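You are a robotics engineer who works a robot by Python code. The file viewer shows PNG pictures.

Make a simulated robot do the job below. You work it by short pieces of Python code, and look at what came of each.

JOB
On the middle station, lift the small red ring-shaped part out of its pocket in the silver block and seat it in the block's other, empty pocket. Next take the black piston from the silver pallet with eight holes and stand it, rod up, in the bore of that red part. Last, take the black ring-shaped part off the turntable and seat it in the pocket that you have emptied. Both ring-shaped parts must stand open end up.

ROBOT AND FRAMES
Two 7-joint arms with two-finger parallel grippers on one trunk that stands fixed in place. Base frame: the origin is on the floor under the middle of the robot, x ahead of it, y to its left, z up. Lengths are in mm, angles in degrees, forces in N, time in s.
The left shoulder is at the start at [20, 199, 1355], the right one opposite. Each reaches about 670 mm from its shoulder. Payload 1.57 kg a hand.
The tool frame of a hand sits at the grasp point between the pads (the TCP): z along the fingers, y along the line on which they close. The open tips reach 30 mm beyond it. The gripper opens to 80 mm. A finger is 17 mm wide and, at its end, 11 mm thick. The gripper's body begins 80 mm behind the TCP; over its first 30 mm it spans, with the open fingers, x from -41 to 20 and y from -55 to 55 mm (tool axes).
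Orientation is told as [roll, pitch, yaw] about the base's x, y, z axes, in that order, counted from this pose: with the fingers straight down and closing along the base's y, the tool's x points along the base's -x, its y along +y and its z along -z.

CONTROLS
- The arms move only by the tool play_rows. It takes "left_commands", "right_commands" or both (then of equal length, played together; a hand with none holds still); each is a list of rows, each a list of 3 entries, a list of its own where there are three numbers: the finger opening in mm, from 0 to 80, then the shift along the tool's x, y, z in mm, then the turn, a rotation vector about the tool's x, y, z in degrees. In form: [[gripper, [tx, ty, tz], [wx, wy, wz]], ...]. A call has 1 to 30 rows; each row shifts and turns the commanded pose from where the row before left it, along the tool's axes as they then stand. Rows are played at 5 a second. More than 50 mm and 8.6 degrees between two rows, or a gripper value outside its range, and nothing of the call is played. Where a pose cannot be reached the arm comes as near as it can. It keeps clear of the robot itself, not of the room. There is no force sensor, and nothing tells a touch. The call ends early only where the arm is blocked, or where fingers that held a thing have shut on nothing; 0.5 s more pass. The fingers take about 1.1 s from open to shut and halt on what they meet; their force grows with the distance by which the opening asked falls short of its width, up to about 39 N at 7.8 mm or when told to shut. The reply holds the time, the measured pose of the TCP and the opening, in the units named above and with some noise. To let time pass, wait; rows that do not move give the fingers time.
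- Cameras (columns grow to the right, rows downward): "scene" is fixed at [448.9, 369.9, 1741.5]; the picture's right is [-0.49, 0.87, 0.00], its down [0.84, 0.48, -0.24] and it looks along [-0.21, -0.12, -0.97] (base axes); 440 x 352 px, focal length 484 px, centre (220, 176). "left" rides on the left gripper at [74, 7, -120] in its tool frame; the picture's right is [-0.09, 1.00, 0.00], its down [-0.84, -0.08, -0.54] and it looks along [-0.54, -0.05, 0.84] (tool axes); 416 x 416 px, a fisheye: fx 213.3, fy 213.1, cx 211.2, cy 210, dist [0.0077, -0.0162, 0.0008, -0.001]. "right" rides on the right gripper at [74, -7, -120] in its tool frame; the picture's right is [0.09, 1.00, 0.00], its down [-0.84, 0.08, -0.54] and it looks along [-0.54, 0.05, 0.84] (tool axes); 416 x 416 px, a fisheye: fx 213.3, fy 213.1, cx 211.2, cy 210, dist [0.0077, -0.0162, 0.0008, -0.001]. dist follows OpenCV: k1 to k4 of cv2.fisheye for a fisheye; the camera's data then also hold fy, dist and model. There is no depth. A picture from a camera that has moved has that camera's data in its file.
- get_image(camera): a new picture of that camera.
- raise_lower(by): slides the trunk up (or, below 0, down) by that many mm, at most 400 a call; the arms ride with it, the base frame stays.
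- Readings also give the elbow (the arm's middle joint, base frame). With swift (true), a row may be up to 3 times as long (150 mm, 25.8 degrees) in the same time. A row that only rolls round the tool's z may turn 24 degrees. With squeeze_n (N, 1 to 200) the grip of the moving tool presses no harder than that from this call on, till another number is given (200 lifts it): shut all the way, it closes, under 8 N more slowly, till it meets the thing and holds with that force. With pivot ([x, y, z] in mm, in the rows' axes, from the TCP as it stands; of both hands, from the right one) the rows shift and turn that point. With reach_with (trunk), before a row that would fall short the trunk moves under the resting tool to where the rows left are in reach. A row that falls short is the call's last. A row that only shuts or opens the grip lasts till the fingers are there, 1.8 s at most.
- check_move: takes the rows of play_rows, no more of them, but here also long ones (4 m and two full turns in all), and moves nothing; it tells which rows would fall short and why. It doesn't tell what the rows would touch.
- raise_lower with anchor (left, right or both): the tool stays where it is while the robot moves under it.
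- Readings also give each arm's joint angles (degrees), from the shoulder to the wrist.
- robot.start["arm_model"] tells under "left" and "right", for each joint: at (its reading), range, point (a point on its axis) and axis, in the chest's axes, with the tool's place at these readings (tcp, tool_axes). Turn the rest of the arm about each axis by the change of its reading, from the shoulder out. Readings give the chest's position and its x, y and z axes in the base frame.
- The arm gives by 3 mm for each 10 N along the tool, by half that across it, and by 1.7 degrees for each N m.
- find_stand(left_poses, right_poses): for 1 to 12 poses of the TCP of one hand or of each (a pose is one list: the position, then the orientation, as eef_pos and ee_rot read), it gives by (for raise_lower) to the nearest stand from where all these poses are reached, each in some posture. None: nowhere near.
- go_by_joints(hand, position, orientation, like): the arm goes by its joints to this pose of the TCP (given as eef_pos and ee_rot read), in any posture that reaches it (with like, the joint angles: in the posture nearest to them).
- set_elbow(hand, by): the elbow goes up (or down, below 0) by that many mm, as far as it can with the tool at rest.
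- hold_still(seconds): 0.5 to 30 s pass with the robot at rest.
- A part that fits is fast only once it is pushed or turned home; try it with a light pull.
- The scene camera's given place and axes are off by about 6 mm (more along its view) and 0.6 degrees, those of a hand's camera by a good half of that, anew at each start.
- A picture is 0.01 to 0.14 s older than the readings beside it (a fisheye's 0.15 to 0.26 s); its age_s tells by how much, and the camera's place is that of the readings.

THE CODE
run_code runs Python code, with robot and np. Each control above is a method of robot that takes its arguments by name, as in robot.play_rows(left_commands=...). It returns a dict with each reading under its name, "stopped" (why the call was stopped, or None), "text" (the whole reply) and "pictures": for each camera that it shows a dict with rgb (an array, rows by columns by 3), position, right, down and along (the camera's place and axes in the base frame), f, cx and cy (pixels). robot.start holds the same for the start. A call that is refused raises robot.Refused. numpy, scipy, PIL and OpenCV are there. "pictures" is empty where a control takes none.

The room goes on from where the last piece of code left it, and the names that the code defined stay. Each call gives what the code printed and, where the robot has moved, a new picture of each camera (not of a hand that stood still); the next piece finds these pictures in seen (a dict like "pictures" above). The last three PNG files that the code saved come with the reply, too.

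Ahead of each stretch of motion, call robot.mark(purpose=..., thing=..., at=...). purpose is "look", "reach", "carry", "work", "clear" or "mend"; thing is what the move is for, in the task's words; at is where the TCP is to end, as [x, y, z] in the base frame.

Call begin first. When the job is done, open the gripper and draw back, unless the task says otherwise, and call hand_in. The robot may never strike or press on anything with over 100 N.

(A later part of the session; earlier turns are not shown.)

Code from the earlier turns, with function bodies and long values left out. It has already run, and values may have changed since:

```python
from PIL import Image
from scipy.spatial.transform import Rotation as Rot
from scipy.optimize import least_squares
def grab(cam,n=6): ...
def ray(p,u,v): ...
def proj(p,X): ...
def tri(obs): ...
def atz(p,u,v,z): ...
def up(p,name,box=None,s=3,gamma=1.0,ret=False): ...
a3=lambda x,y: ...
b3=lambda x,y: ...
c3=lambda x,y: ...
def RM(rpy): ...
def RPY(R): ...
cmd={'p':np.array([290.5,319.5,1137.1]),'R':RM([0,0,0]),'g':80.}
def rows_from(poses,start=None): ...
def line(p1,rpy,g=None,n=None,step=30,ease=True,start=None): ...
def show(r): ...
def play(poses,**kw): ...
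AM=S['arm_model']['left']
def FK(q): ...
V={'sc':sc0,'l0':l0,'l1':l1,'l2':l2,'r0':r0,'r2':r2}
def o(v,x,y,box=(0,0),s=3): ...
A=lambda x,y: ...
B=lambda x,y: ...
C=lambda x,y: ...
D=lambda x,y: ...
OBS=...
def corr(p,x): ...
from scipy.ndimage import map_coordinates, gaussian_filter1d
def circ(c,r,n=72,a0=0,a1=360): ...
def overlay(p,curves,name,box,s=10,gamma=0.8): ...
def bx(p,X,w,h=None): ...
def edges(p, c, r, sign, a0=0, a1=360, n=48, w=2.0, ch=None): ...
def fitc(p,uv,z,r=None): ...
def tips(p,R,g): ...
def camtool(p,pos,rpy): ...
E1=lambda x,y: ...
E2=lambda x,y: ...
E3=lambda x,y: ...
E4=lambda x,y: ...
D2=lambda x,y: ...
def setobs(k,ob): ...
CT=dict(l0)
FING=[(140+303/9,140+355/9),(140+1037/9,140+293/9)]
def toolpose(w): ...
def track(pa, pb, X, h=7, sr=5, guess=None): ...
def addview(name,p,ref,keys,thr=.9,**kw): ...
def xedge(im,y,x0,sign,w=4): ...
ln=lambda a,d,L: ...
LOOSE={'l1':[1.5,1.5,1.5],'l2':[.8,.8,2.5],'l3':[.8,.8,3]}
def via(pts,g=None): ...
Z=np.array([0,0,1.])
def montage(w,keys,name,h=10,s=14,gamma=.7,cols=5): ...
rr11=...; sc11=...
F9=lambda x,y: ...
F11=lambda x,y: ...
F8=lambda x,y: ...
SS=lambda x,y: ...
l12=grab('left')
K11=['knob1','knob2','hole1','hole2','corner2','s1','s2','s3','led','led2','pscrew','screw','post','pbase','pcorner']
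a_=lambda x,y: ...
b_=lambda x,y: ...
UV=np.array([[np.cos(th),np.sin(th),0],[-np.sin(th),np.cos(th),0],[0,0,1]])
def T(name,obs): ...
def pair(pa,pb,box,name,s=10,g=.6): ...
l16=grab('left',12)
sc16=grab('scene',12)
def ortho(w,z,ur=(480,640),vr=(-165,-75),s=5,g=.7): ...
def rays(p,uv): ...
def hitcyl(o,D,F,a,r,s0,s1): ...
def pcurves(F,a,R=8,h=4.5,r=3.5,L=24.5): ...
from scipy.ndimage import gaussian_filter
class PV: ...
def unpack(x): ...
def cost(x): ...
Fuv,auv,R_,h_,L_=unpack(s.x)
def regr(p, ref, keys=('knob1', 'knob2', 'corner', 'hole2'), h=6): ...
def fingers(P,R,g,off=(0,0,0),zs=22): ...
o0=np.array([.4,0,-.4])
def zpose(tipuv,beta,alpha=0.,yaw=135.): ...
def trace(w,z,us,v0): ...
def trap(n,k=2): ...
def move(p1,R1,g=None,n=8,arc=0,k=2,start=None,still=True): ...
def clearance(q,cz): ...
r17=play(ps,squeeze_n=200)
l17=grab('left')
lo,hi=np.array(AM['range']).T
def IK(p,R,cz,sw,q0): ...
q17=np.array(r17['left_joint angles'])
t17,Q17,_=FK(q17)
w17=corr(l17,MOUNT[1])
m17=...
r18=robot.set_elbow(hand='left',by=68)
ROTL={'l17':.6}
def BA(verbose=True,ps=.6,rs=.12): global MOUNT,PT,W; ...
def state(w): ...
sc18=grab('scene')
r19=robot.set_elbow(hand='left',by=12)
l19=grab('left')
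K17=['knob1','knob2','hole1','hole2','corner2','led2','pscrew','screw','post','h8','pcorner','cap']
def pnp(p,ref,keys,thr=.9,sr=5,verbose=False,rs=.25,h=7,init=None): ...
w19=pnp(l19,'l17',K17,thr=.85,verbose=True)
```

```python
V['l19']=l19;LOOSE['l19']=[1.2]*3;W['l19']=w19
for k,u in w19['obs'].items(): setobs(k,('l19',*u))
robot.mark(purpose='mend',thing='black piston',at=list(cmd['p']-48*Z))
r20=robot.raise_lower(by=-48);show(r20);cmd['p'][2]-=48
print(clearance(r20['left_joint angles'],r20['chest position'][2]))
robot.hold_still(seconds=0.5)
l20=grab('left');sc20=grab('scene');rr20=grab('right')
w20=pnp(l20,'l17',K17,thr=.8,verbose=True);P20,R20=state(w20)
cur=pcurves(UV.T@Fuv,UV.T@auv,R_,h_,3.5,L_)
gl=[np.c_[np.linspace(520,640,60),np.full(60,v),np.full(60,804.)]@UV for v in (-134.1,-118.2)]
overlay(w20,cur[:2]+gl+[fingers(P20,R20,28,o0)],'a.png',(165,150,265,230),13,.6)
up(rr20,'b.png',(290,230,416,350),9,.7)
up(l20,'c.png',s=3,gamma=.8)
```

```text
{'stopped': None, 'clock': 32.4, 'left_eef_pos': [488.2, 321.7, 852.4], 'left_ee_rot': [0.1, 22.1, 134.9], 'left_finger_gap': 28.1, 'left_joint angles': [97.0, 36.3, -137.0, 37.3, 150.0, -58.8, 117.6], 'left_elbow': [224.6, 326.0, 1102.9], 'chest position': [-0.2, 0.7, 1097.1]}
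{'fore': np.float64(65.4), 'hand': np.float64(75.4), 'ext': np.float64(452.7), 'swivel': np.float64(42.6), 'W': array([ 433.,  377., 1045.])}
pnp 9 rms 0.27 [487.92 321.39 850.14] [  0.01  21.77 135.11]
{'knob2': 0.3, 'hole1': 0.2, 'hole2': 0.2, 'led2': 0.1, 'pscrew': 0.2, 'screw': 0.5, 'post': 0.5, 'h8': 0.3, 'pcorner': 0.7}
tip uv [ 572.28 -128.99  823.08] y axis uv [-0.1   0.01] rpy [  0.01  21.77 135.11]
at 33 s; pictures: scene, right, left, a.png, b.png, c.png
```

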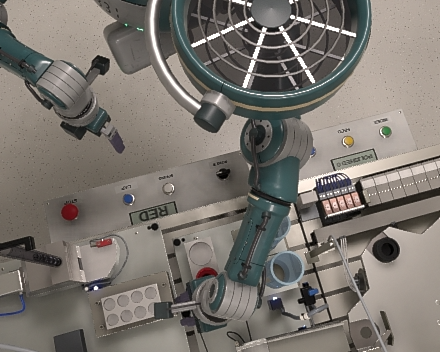

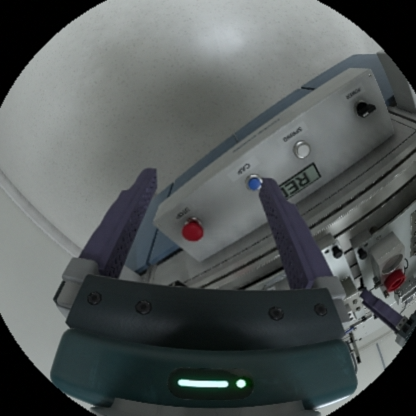

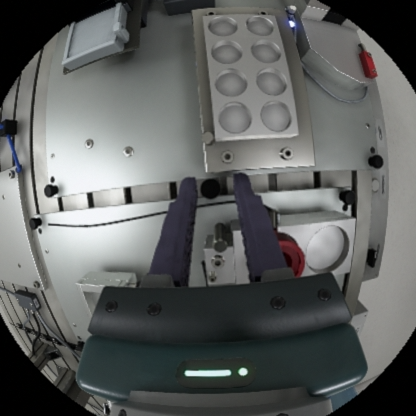

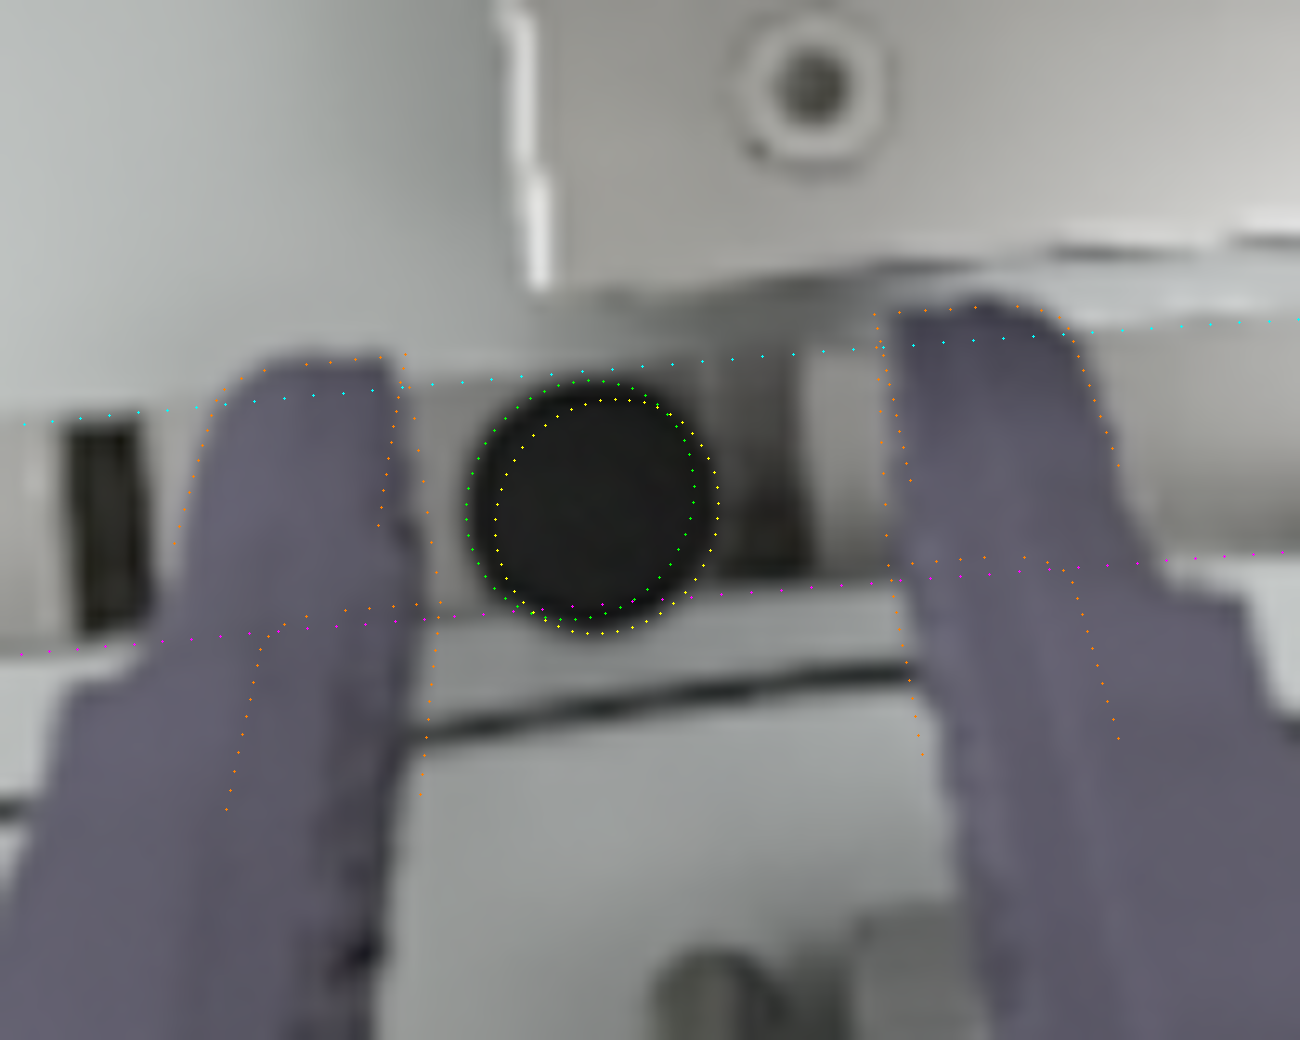

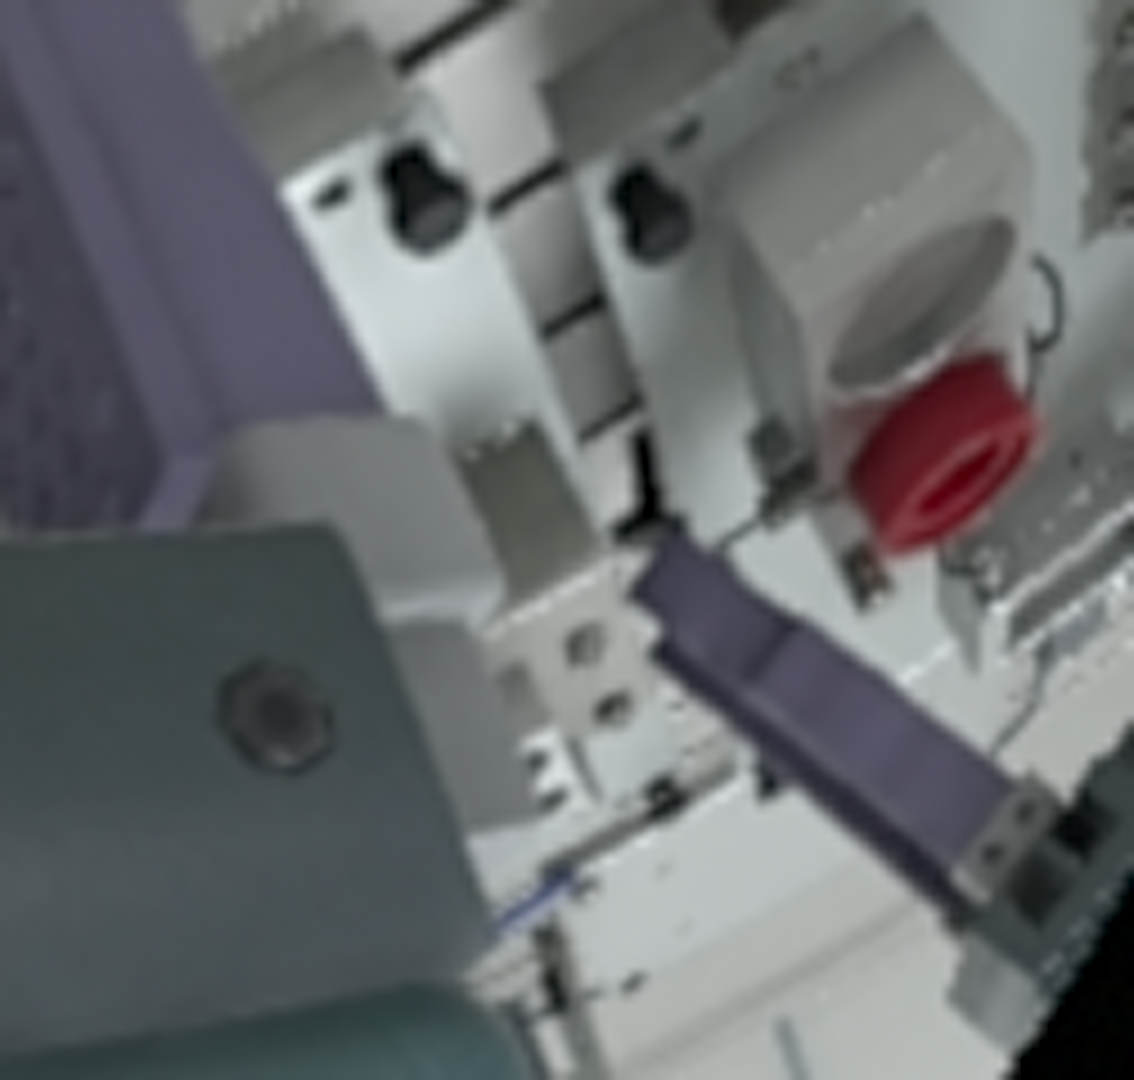

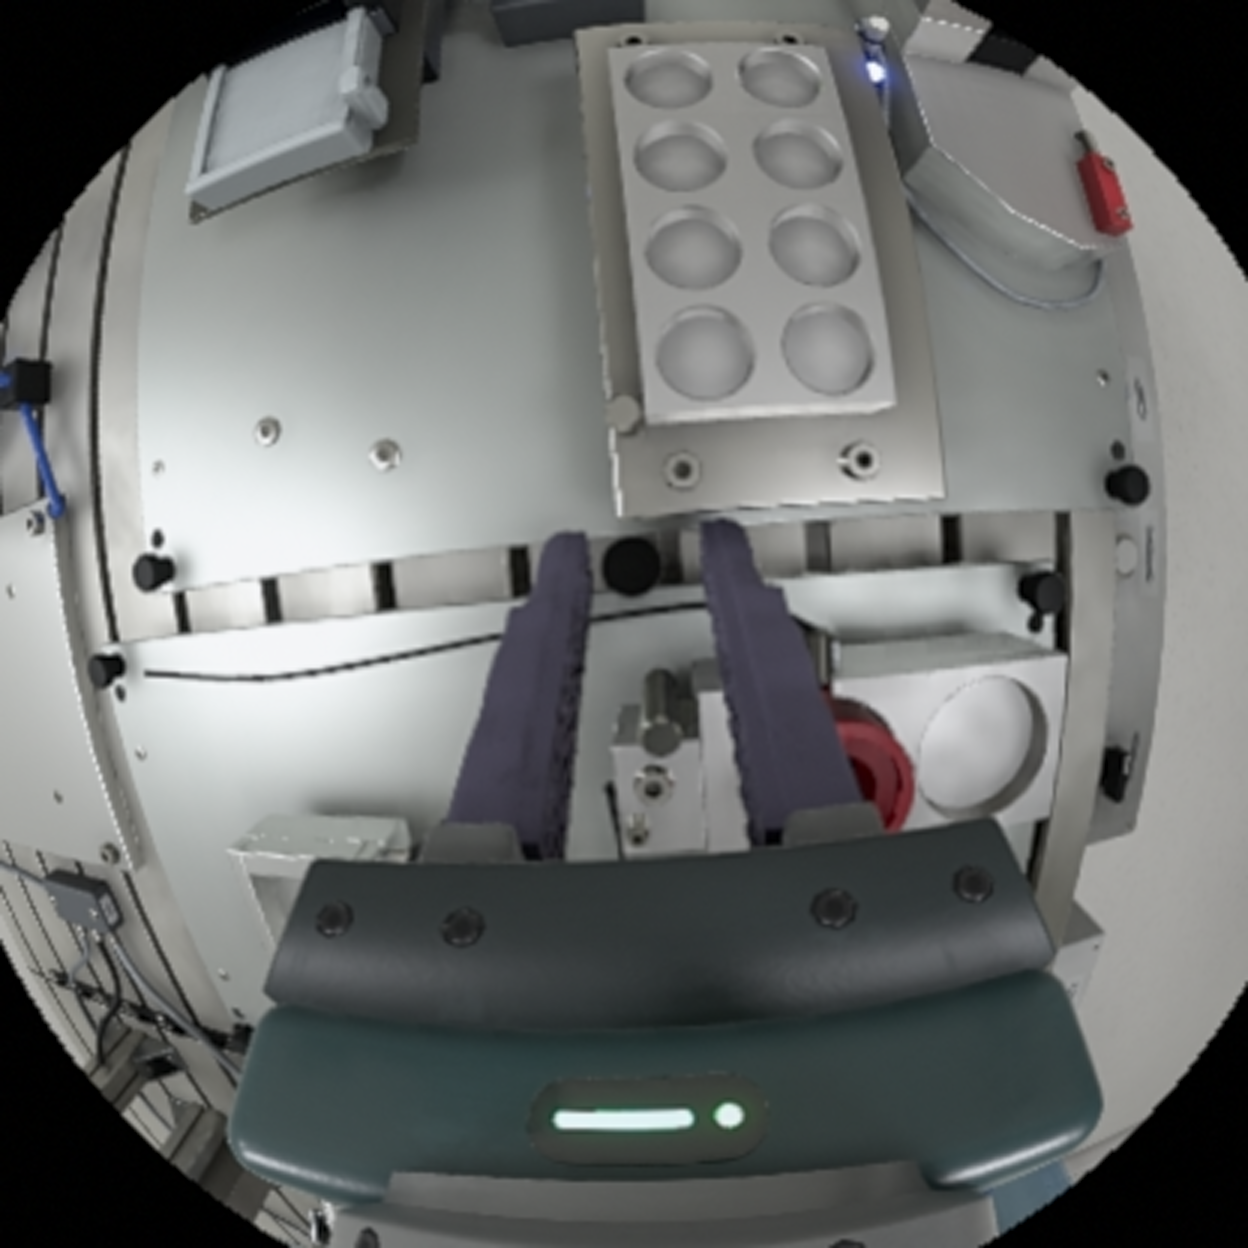

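```python
V['l20']=l20;LOOSE['l20']=[1.2]*3;W['l20']=w20
for k,u in w20['obs'].items(): setobs(k,('l20',*u))
uH,vH=UV[0],UV[1]
b=cmd['p']+0.7*uH
robot.mark(purpose='mend',thing='black piston',at=list(b-13*Z))
r21=play(via([b-2*Z,b-6*Z,b-10*Z,b-13*Z,b-13*Z,b-13*Z],32))
print(clearance(r21['left_joint angles'],r21['chest position'][2]))
l21=grab('left');rr21=grab('right')
K20=['knob2','hole1','hole2','led2','pscrew','screw','post','h8','pcorner']
w21=pnp(l21,'l20',K20,thr=.8,verbose=True);P21,R21=state(w21)
overlay(w21,cur[:2]+gl+[fingers(P21,R21,32,o0)],'a.png',(165,150,265,230),13,.6)
up(rr21,'b.png',(335,260,395,320),16,.7)
```

```text
{'stopped': None, 'clock': 34.2, 'left_eef_pos': [491.4, 321.5, 840.2], 'left_ee_rot': [0.1, 22.4, 135.1], 'left_finger_gap': 32.0, 'left_joint angles': [93.0, 36.5, -129.7, 34.6, 144.7, -59.7, 118.0], 'left_elbow': [224.0, 322.8, 1090.8], 'chest position': [0.7, 0.1, 1096.9]}
cmd [489.83 322.92 838.17] [  0.  22. 135.] 32
{'fore': np.float64(57.4), 'hand': np.float64(72.4), 'ext': np.float64(454.8), 'swivel': np.float64(37.1), 'W': array([ 434.,  378., 1035.])}
pnp 9 rms 0.25 [490.   321.37 840.57] [  0.    21.95 135.19]
{'knob2': 0.4, 'hole1': 0.2, 'hole2': 0.2, 'led2': 0.2, 'pscrew': 0.1, 'screw': 0.2, 'post': 0.5, 'h8': 0.5, 'pcorner': 0.6}
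tip uv [ 573.76 -130.56  813.55] y axis uv [-0.19  0.  ] rpy [  0.    21.95 135.19]
at 34 s; pictures: scene, left, a.png, b.png
```

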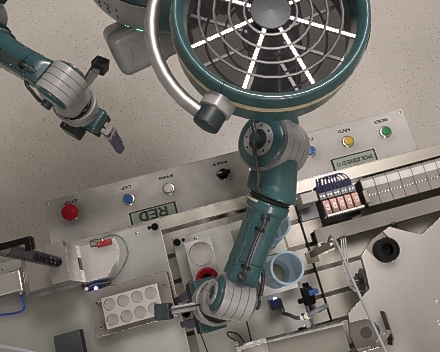

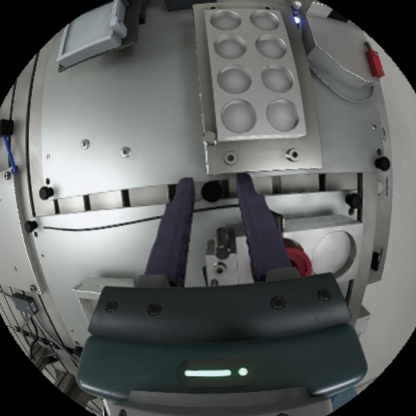

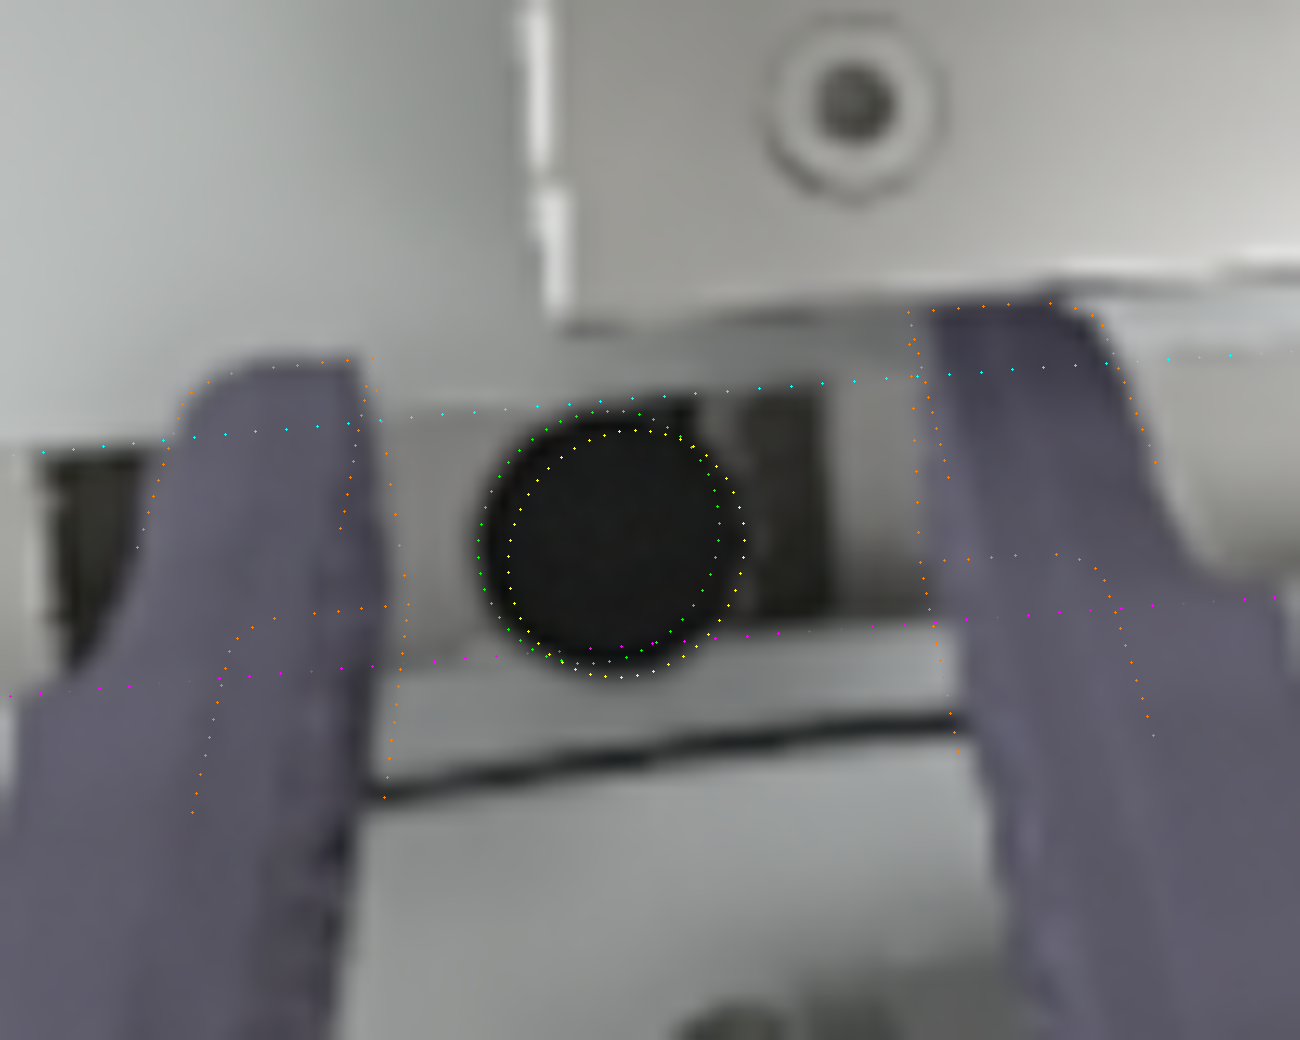

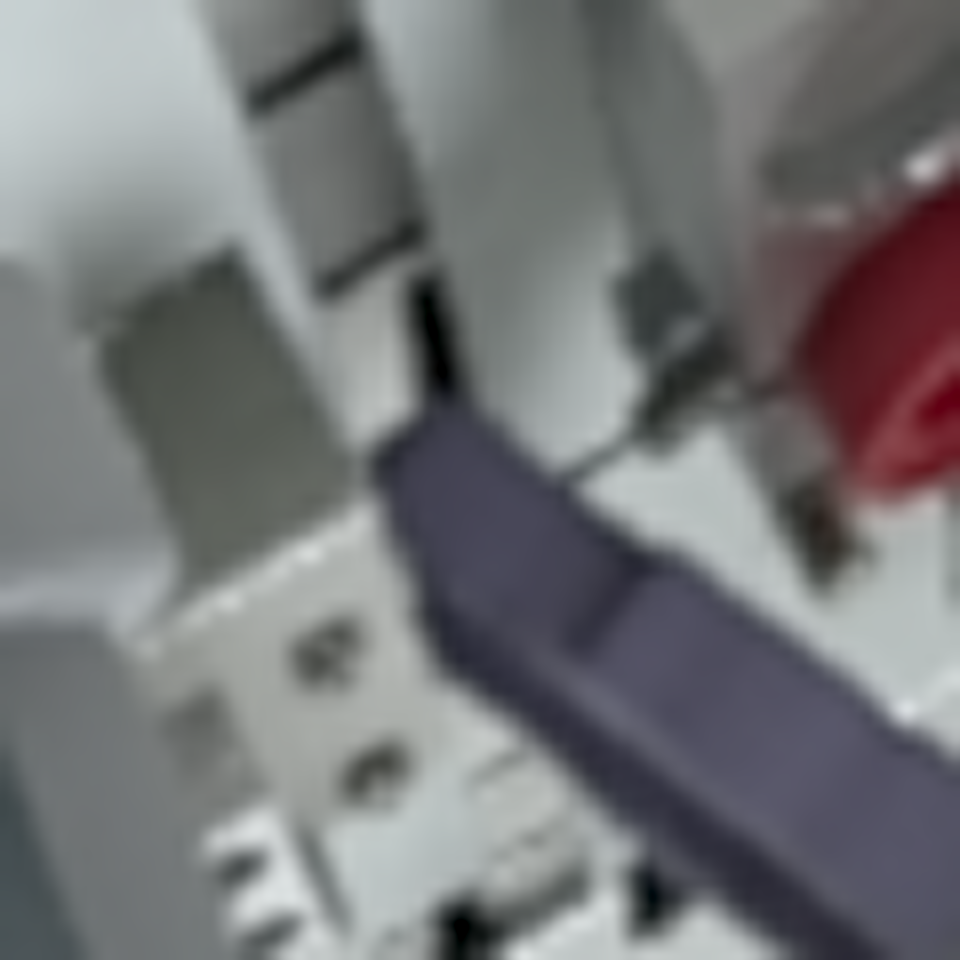

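```python
for rr in (r19,r20,r21):
    t,Q,_=FK(rr['left_joint angles']);print((UV@(t+[0,0,rr['chest position'][2]]+Q@[0,0,29.3])).round(1),RPY(Q).round(2))
w16=pnp(l16,'l8',['knob1','knob2','hole1','s1','s2','s3','s4','led','led2','pscrew','h8'],thr=.85)
w12=pnp(l12,'l11',K11,thr=.85)
s11=corr(sc11,MOUNT[0]);wr11=regr(rr11,W['r2'])
views=[('sc',s11),('l11',W['l11']),('l12',w12),('l2',W['l2']),('l1',W['l1']),('l0',W['l0']),('l3',W['l3']),('l16',w16),('r',wr11),('l20',w20)]
def ridge(w):
    im=np.log(w['rgb'].mean(2)+10);return np.clip(gaussian_filter(im,1.8)-gaussian_filter(im,.5),0,.25)
RG={n:ridge(w) for n,w in views};tiles=[];cab=[]
for u in [540,545,550,555,560,565,570,580,590,600]:
    vv,zz=np.meshgrid(np.arange(-124,-104,.1),np.arange(845,804,-.1));X=np.c_[np.full(vv.size,u),vv.ravel(),zz.ravel()]@UV;sc_=0
    for n,w in views:
        q=proj(w,X);sc_=sc_+map_coordinates(RG[n],[q[:,1]-.5,q[:,0]-.5],order=1)
    i=sc_.argmax();cab.append([u,vv.ravel()[i],zz.ravel()[i]]);print(u,vv.ravel()[i].round(1),zz.ravel()[i].round(1),sc_[i].round(2));tiles.append((sc_/sc_.max()*255).reshape(vv.shape))
Image.fromarray(np.vstack([np.hstack(tiles[:5]),np.hstack(tiles[5:])]).astype(np.uint8)).save('a.png')
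cab=np.array(cab);print('cable in tool frame\n',((cab@UV-P21)@R21).round(1))
Image.fromarray(np.hstack([ortho(w,843,(490,590),(-160,-125),10,.8) for w in (w20,s11,w16,W['l8'])])).save('b.png')
```

```text
[ 572.5 -129.5  871.8] [  0.01  22.23 134.91]
[ 572.5 -129.   823.4] [  0.05  22.05 134.97]
[ 573.2 -130.7  814.1] [  0.16  22.39 135.11]
pnp 11 rms 0.15 [418.44 320.64 902.81] [ -0.36 -20.04  40.27]
pnp 13 rms 0.24 [490.16 244.62 896.63] [  0.26 -20.24  39.88]
shift [-0.07  0.05]
540 -113.4 831.2 1.6
545 -116.5 832.7 1.81
550 -116.1 828.8 1.43
555 -115.4 825.6 1.32
560 -114.9 822.3 2.05
565 -114.5 820.4 2.07
570 -114.3 818.5 1.99
580 -113.1 815.0 1.84
590 -111.6 811.7 1.76
600 -110.1 810.5 1.75
cable in tool frame
 [[ -9.   33.7   6.5]
 [ -5.6  28.7   6.2]
 [ -7.4  23.7   9.7]
 [ -9.2  18.7  12.4]
 [-10.9  13.7  15.3]
 [-12.    8.7  16.9]
 [-12.8   3.7  18.6]
 [-15.2  -6.3  21.4]
 [-17.8 -16.3  23.9]
 [-19.6 -26.3  24.5]]
at 34 s; pictures: a.png, b.png
```

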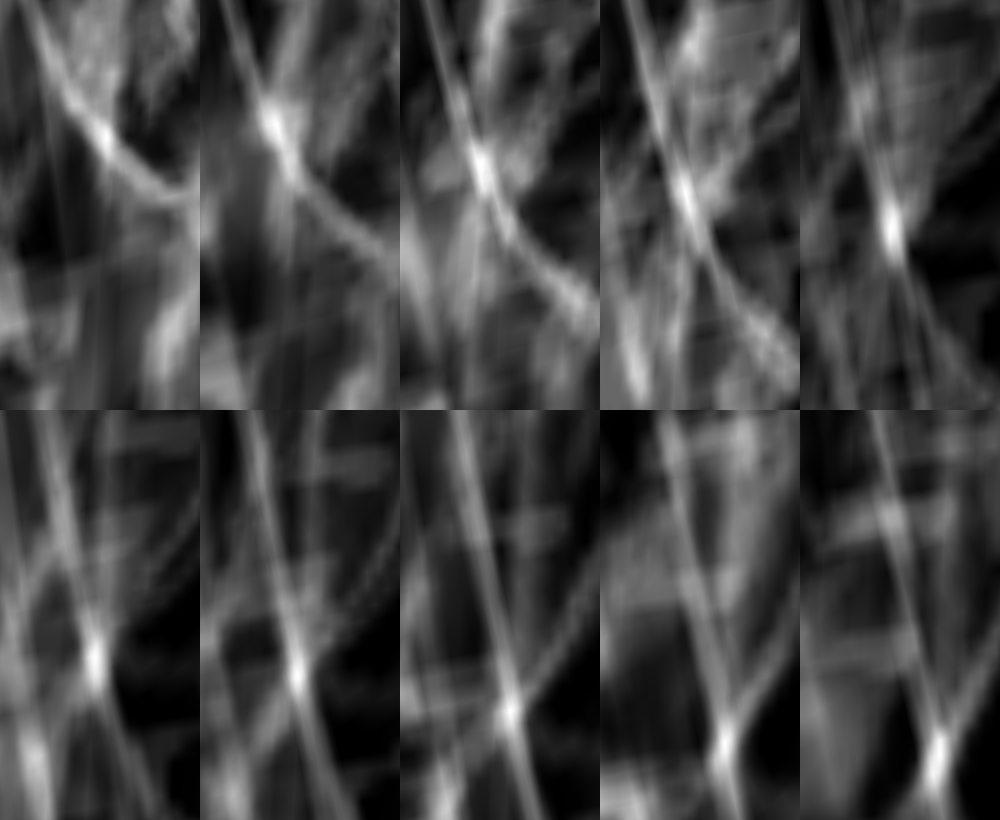

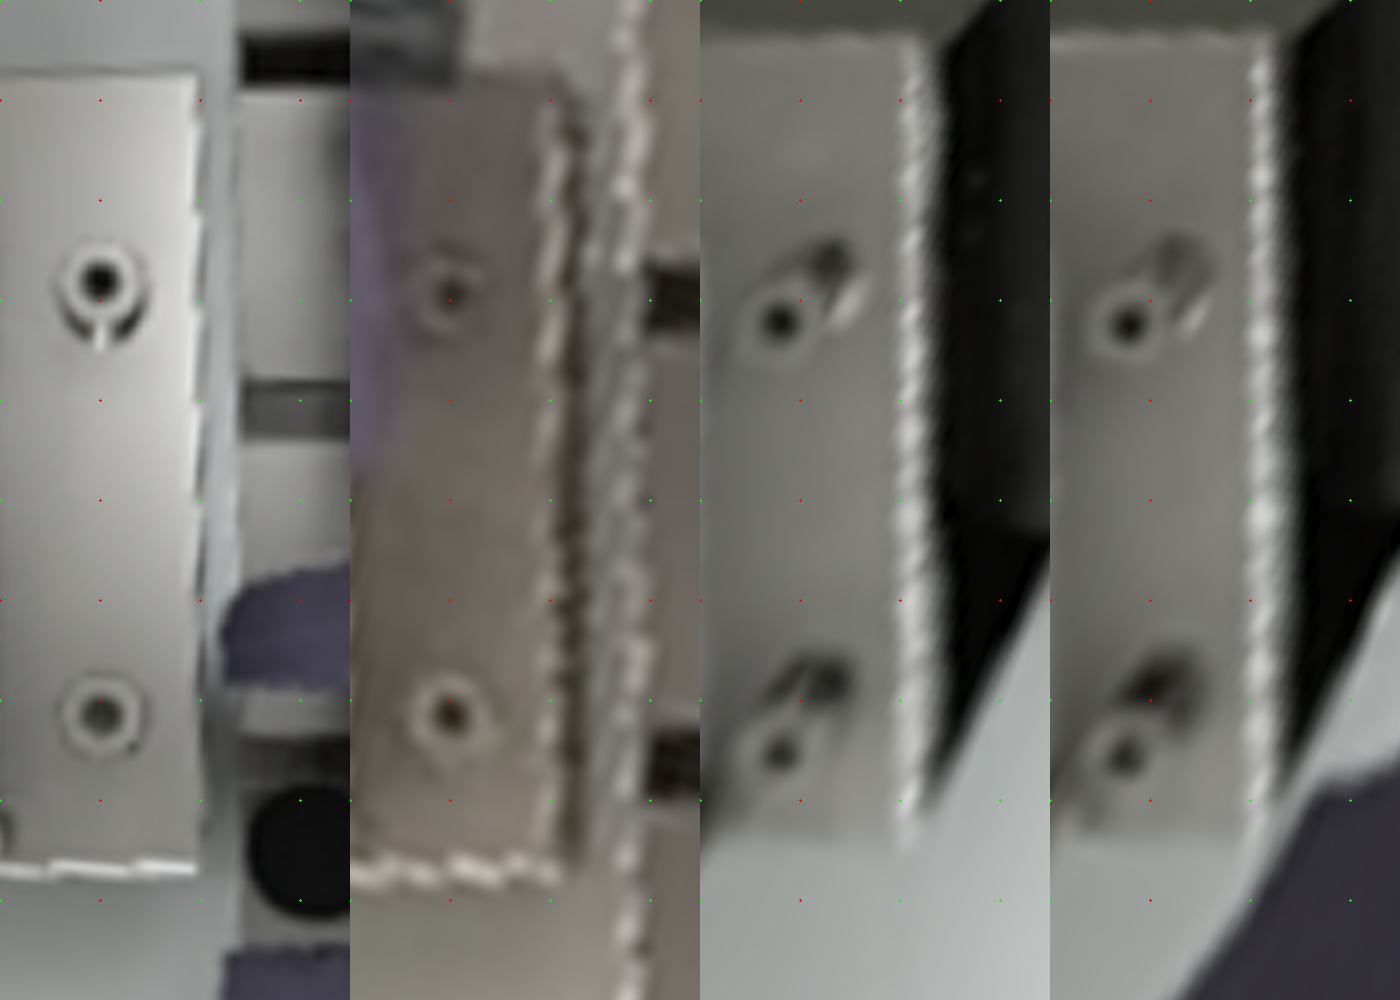

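```python
p,R=zpose([577.5,-130.5,814.5],17.5,1.5)
ps=move(p,R,25,n=3,k=1);ps+=ps[-1:]
print(robot.check_move(left_commands=rows_from(ps))['text'])
robot.mark(purpose='mend',thing='black piston',at=list(p))
r22=play(ps)
def report(rr,name='a.png',g=None,ref='l20',keys=None,extra=None):
    t,Q,_=FK(rr['left_joint angles']);print('fk tip',(UV@(t+[0,0,rr['chest position'][2]]+Q@[0,0,29.3])).round(1),RPY(Q).round(2),'cmd tip',(UV@(cmd['p']+cmd['R']@[0,0,29.3])).round(1))
    print(clearance(rr['left_joint angles'],rr['chest position'][2]))
    l=grab('left');w=pnp(l,ref,keys or K20,thr=.8);P,R=state(w)
    overlay(w,(cur[:2] if extra is None else extra)+gl+[fingers(P,R,g or rr['left_finger_gap'],o0)],name,(165,150,265,230),13,.6);return w
w22=report(r22)
```

```text
every row is in reach
{'stopped': None, 'clock': 35.3, 'left_eef_pos': [492.3, 321.6, 841.4], 'left_ee_rot': [-1.7, 17.8, 134.6], 'left_finger_gap': 25.0, 'left_joint angles': [93.7, 33.0, -132.1, 32.3, 141.9, -61.2, 121.2], 'left_elbow': [231.6, 312.8, 1091.3], 'chest position': [-1.2, 0.1, 1095.7]}
cmd [493.88 321.79 842.43] [ -1.57  17.49 134.53] 25
fk tip [ 575.8 -130.1  813.3] [ -1.69  17.88 134.59] cmd tip [ 577.5 -130.5  814.5]
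{'fore': np.float64(66.5), 'hand': np.float64(89.2), 'ext': np.float64(456.5), 'swivel': np.float64(39.5), 'W': array([ 443.,  363., 1041.])}
pnp 8 rms 0.53 [491.5  321.59 840.67] [ -1.68  17.65 134.89]
tip uv [ 575.78 -129.4   812.88] y axis uv [-0.4 -1.6] rpy [ -1.68  17.65 134.89]
at 35 s; pictures: scene, left, a.png
```

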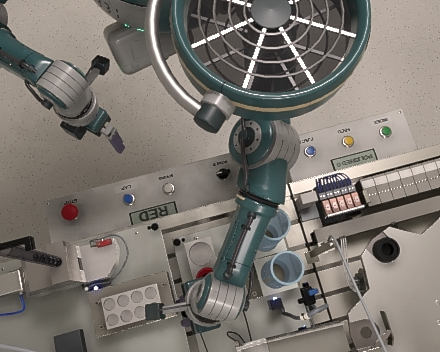

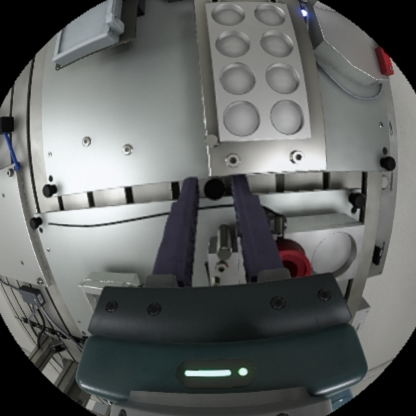

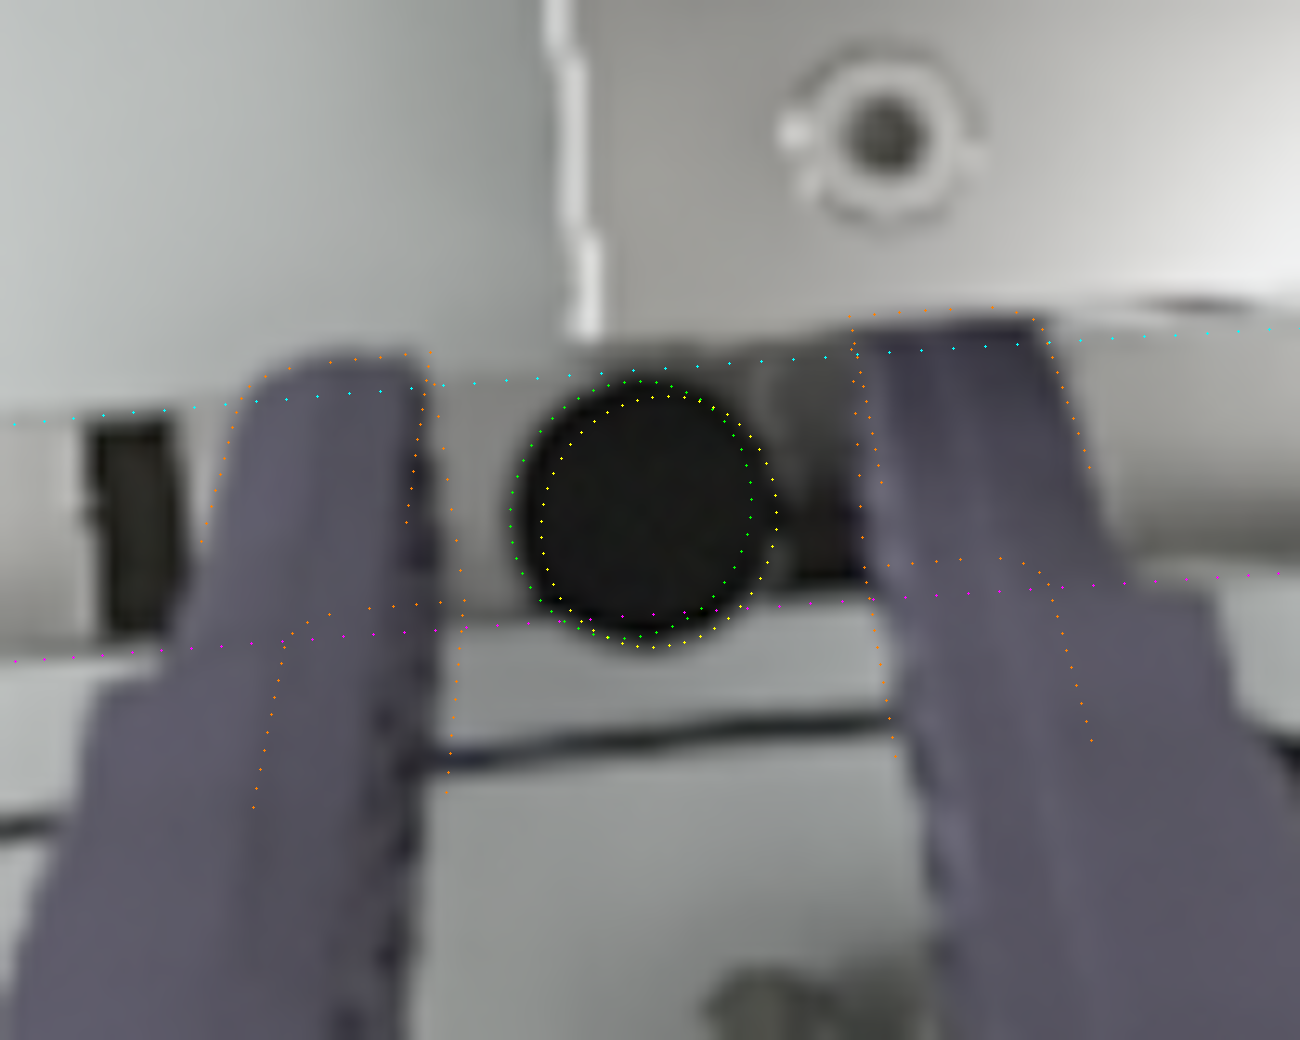

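```python
b=cmd['p']+0.2*uH-0.7*vH
robot.mark(purpose='mend',thing='black piston',at=list(b-10.5*Z))
r23=play(via([b-2*Z,b-5*Z,b-8*Z,b-10.5*Z,b-10.5*Z,b-10.5*Z],25))
K20=['knob2','hole1','hole2','led2','pscrew','screw','h8']
w23=report(r23)
```

```text
{'stopped': None, 'clock': 36.6, 'left_eef_pos': [494.4, 319.5, 834.4], 'left_ee_rot': [-1.4, 17.8, 134.7], 'left_finger_gap': 25.2, 'left_joint angles': [91.1, 31.4, -130.8, 28.1, 142.6, -62.3, 119.6], 'left_elbow': [235.6, 306.3, 1084.8], 'chest position': [-0.8, 0.2, 1095.8]}
cmd [494.52 321.44 831.93] [ -1.57  17.49 134.53] 25
fk tip [ 575.8 -131.7  806.3] [ -1.4   17.91 134.64] cmd tip [ 577.7 -131.2  804. ]
{'fore': np.float64(60.7), 'hand': np.float64(88.6), 'ext': np.float64(459.0), 'swivel': np.float64(39.3), 'W': array([ 444.,  362., 1034.])}
pnp 6 rms 0.3 [493.23 319.73 833.96] [ -1.61  17.72 134.82]
tip uv [ 575.64 -131.98  806.18] y axis uv [-0.31 -1.54] rpy [ -1.61  17.72 134.82]
at 37 s; pictures: scene, left, a.png
```

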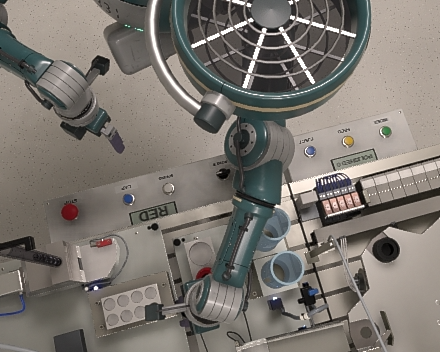

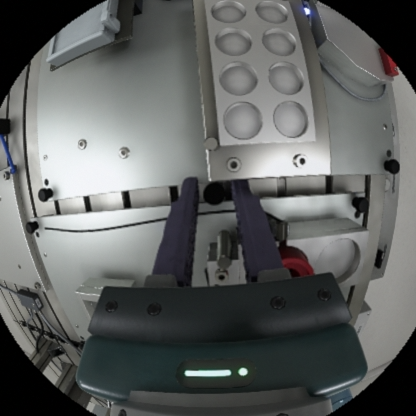

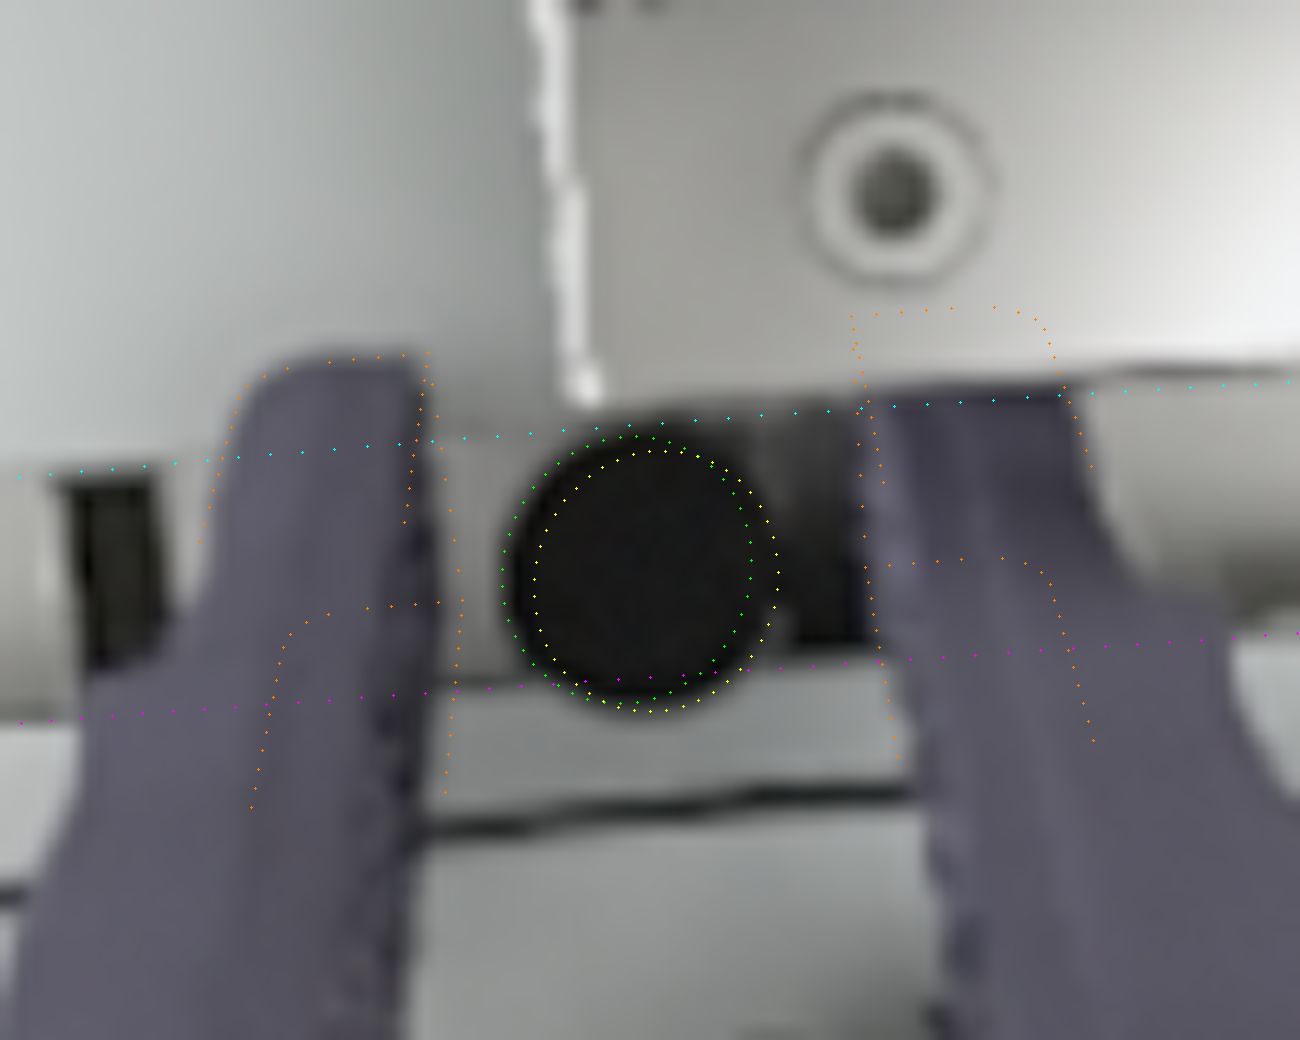

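```python
b=cmd['p']+1.5*vH
r24=play(via([b-1.5*Z,b-3*Z,b-3*Z,b-3*Z],25))
w24=report(r24)
```

```text
{'stopped': None, 'clock': 37.5, 'left_eef_pos': [494.3, 319.7, 834.2], 'left_ee_rot': [-1.3, 18.4, 134.6], 'left_finger_gap': 25.2, 'left_joint angles': [91.3, 32.2, -130.6, 29.5, 142.6, -61.6, 119.7], 'left_elbow': [235.1, 310.6, 1083.3], 'chest position': [1.0, 1.1, 1097.5]}
cmd [493.46 322.5  828.93] [ -1.57  17.49 134.53] 25
fk tip [ 574.7 -131.5  807. ] [ -1.15  18.39 134.72] cmd tip [ 577.7 -129.7  801. ]
{'fore': np.float64(60.7), 'hand': np.float64(86.7), 'ext': np.float64(458.2), 'swivel': np.float64(39.0), 'W': array([ 443.,  364., 1034.])}
pnp 7 rms 0.29 [493.3  319.78 833.66] [ -1.45  17.92 134.8 ]
tip uv [ 575.64 -132.1   805.91] y axis uv [-0.25 -1.38] rpy [ -1.45  17.92 134.8 ]
at 38 s; pictures: scene, a.png
```

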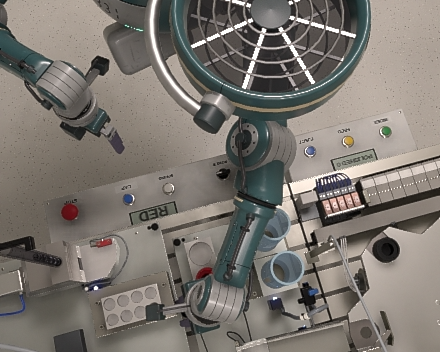

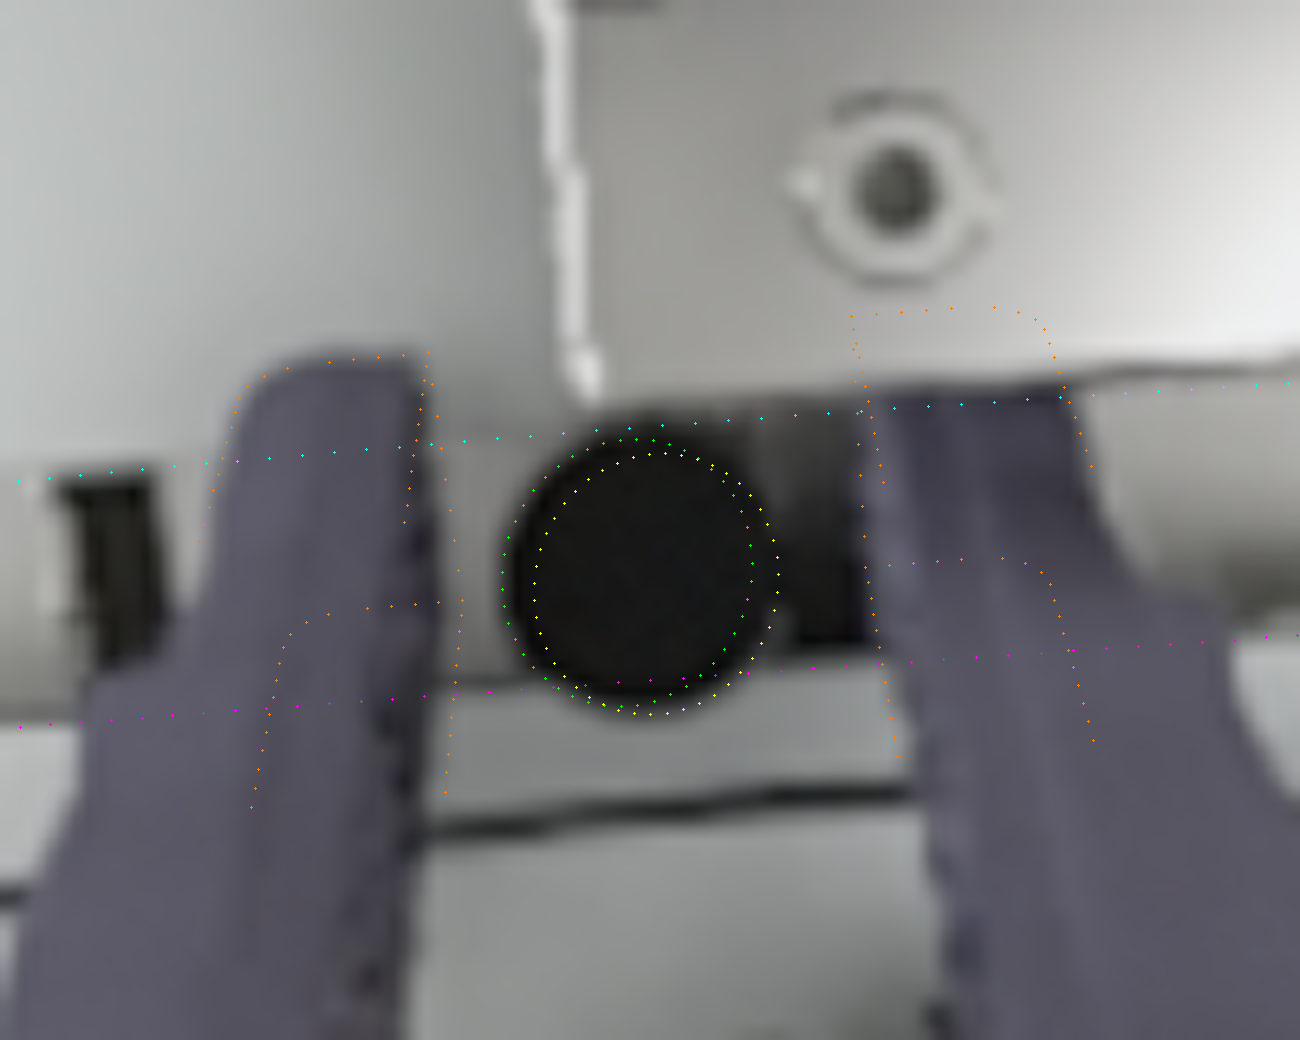

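```python
p0_,R0_=zpose([577.5,-131.5,806.5],17.0,1.6)
p1_,R1_=zpose([577.4,-131.9,807],15.5,2.1)
p,R=zpose([577.3,-131.9,806],14.4,2.3)
ps=[(p0_,R0_,25),(p1_,R1_,25)]+[(p,R,25)]*3
print(robot.check_move(left_commands=rows_from(ps))['text'])
robot.mark(purpose='mend',thing='black piston',at=list(p))
r25=play(ps);w25=report(r25)
rr25=grab('right');up(rr25,'b.png',(335,260,395,320),16,.7)
```

```text
every row is in reach
{'stopped': None, 'clock': 38.6, 'left_eef_pos': [494.8, 318.5, 836.0], 'left_ee_rot': [-2.1, 14.4, 134.4], 'left_finger_gap': 25.1, 'left_joint angles': [90.0, 27.5, -131.5, 22.6, 141.1, -65.7, 120.5], 'left_elbow': [241.2, 291.4, 1079.7], 'chest position': [-0.2, -0.0, 1095.6]}
cmd [495.52 319.29 834.36] [ -2.37  14.39 134.41] 25
fk tip [ 575.3 -132.   806.5] [ -2.05  14.54 134.41] cmd tip [ 577.3 -131.9  806. ]
{'fore': np.float64(67.5), 'hand': np.float64(102.3), 'ext': np.float64(461.4), 'swivel': np.float64(40.6), 'W': array([ 452.,  350., 1038.])}
pnp 6 rms 0.32 [493.92 318.88 835.19] [ -2.2   14.51 134.66]
tip uv [ 575.81 -131.5   806.94] y axis uv [-0.22 -2.13] rpy [ -2.2   14.51 134.66]
at 39 s; pictures: scene, left, a.png, b.png
```

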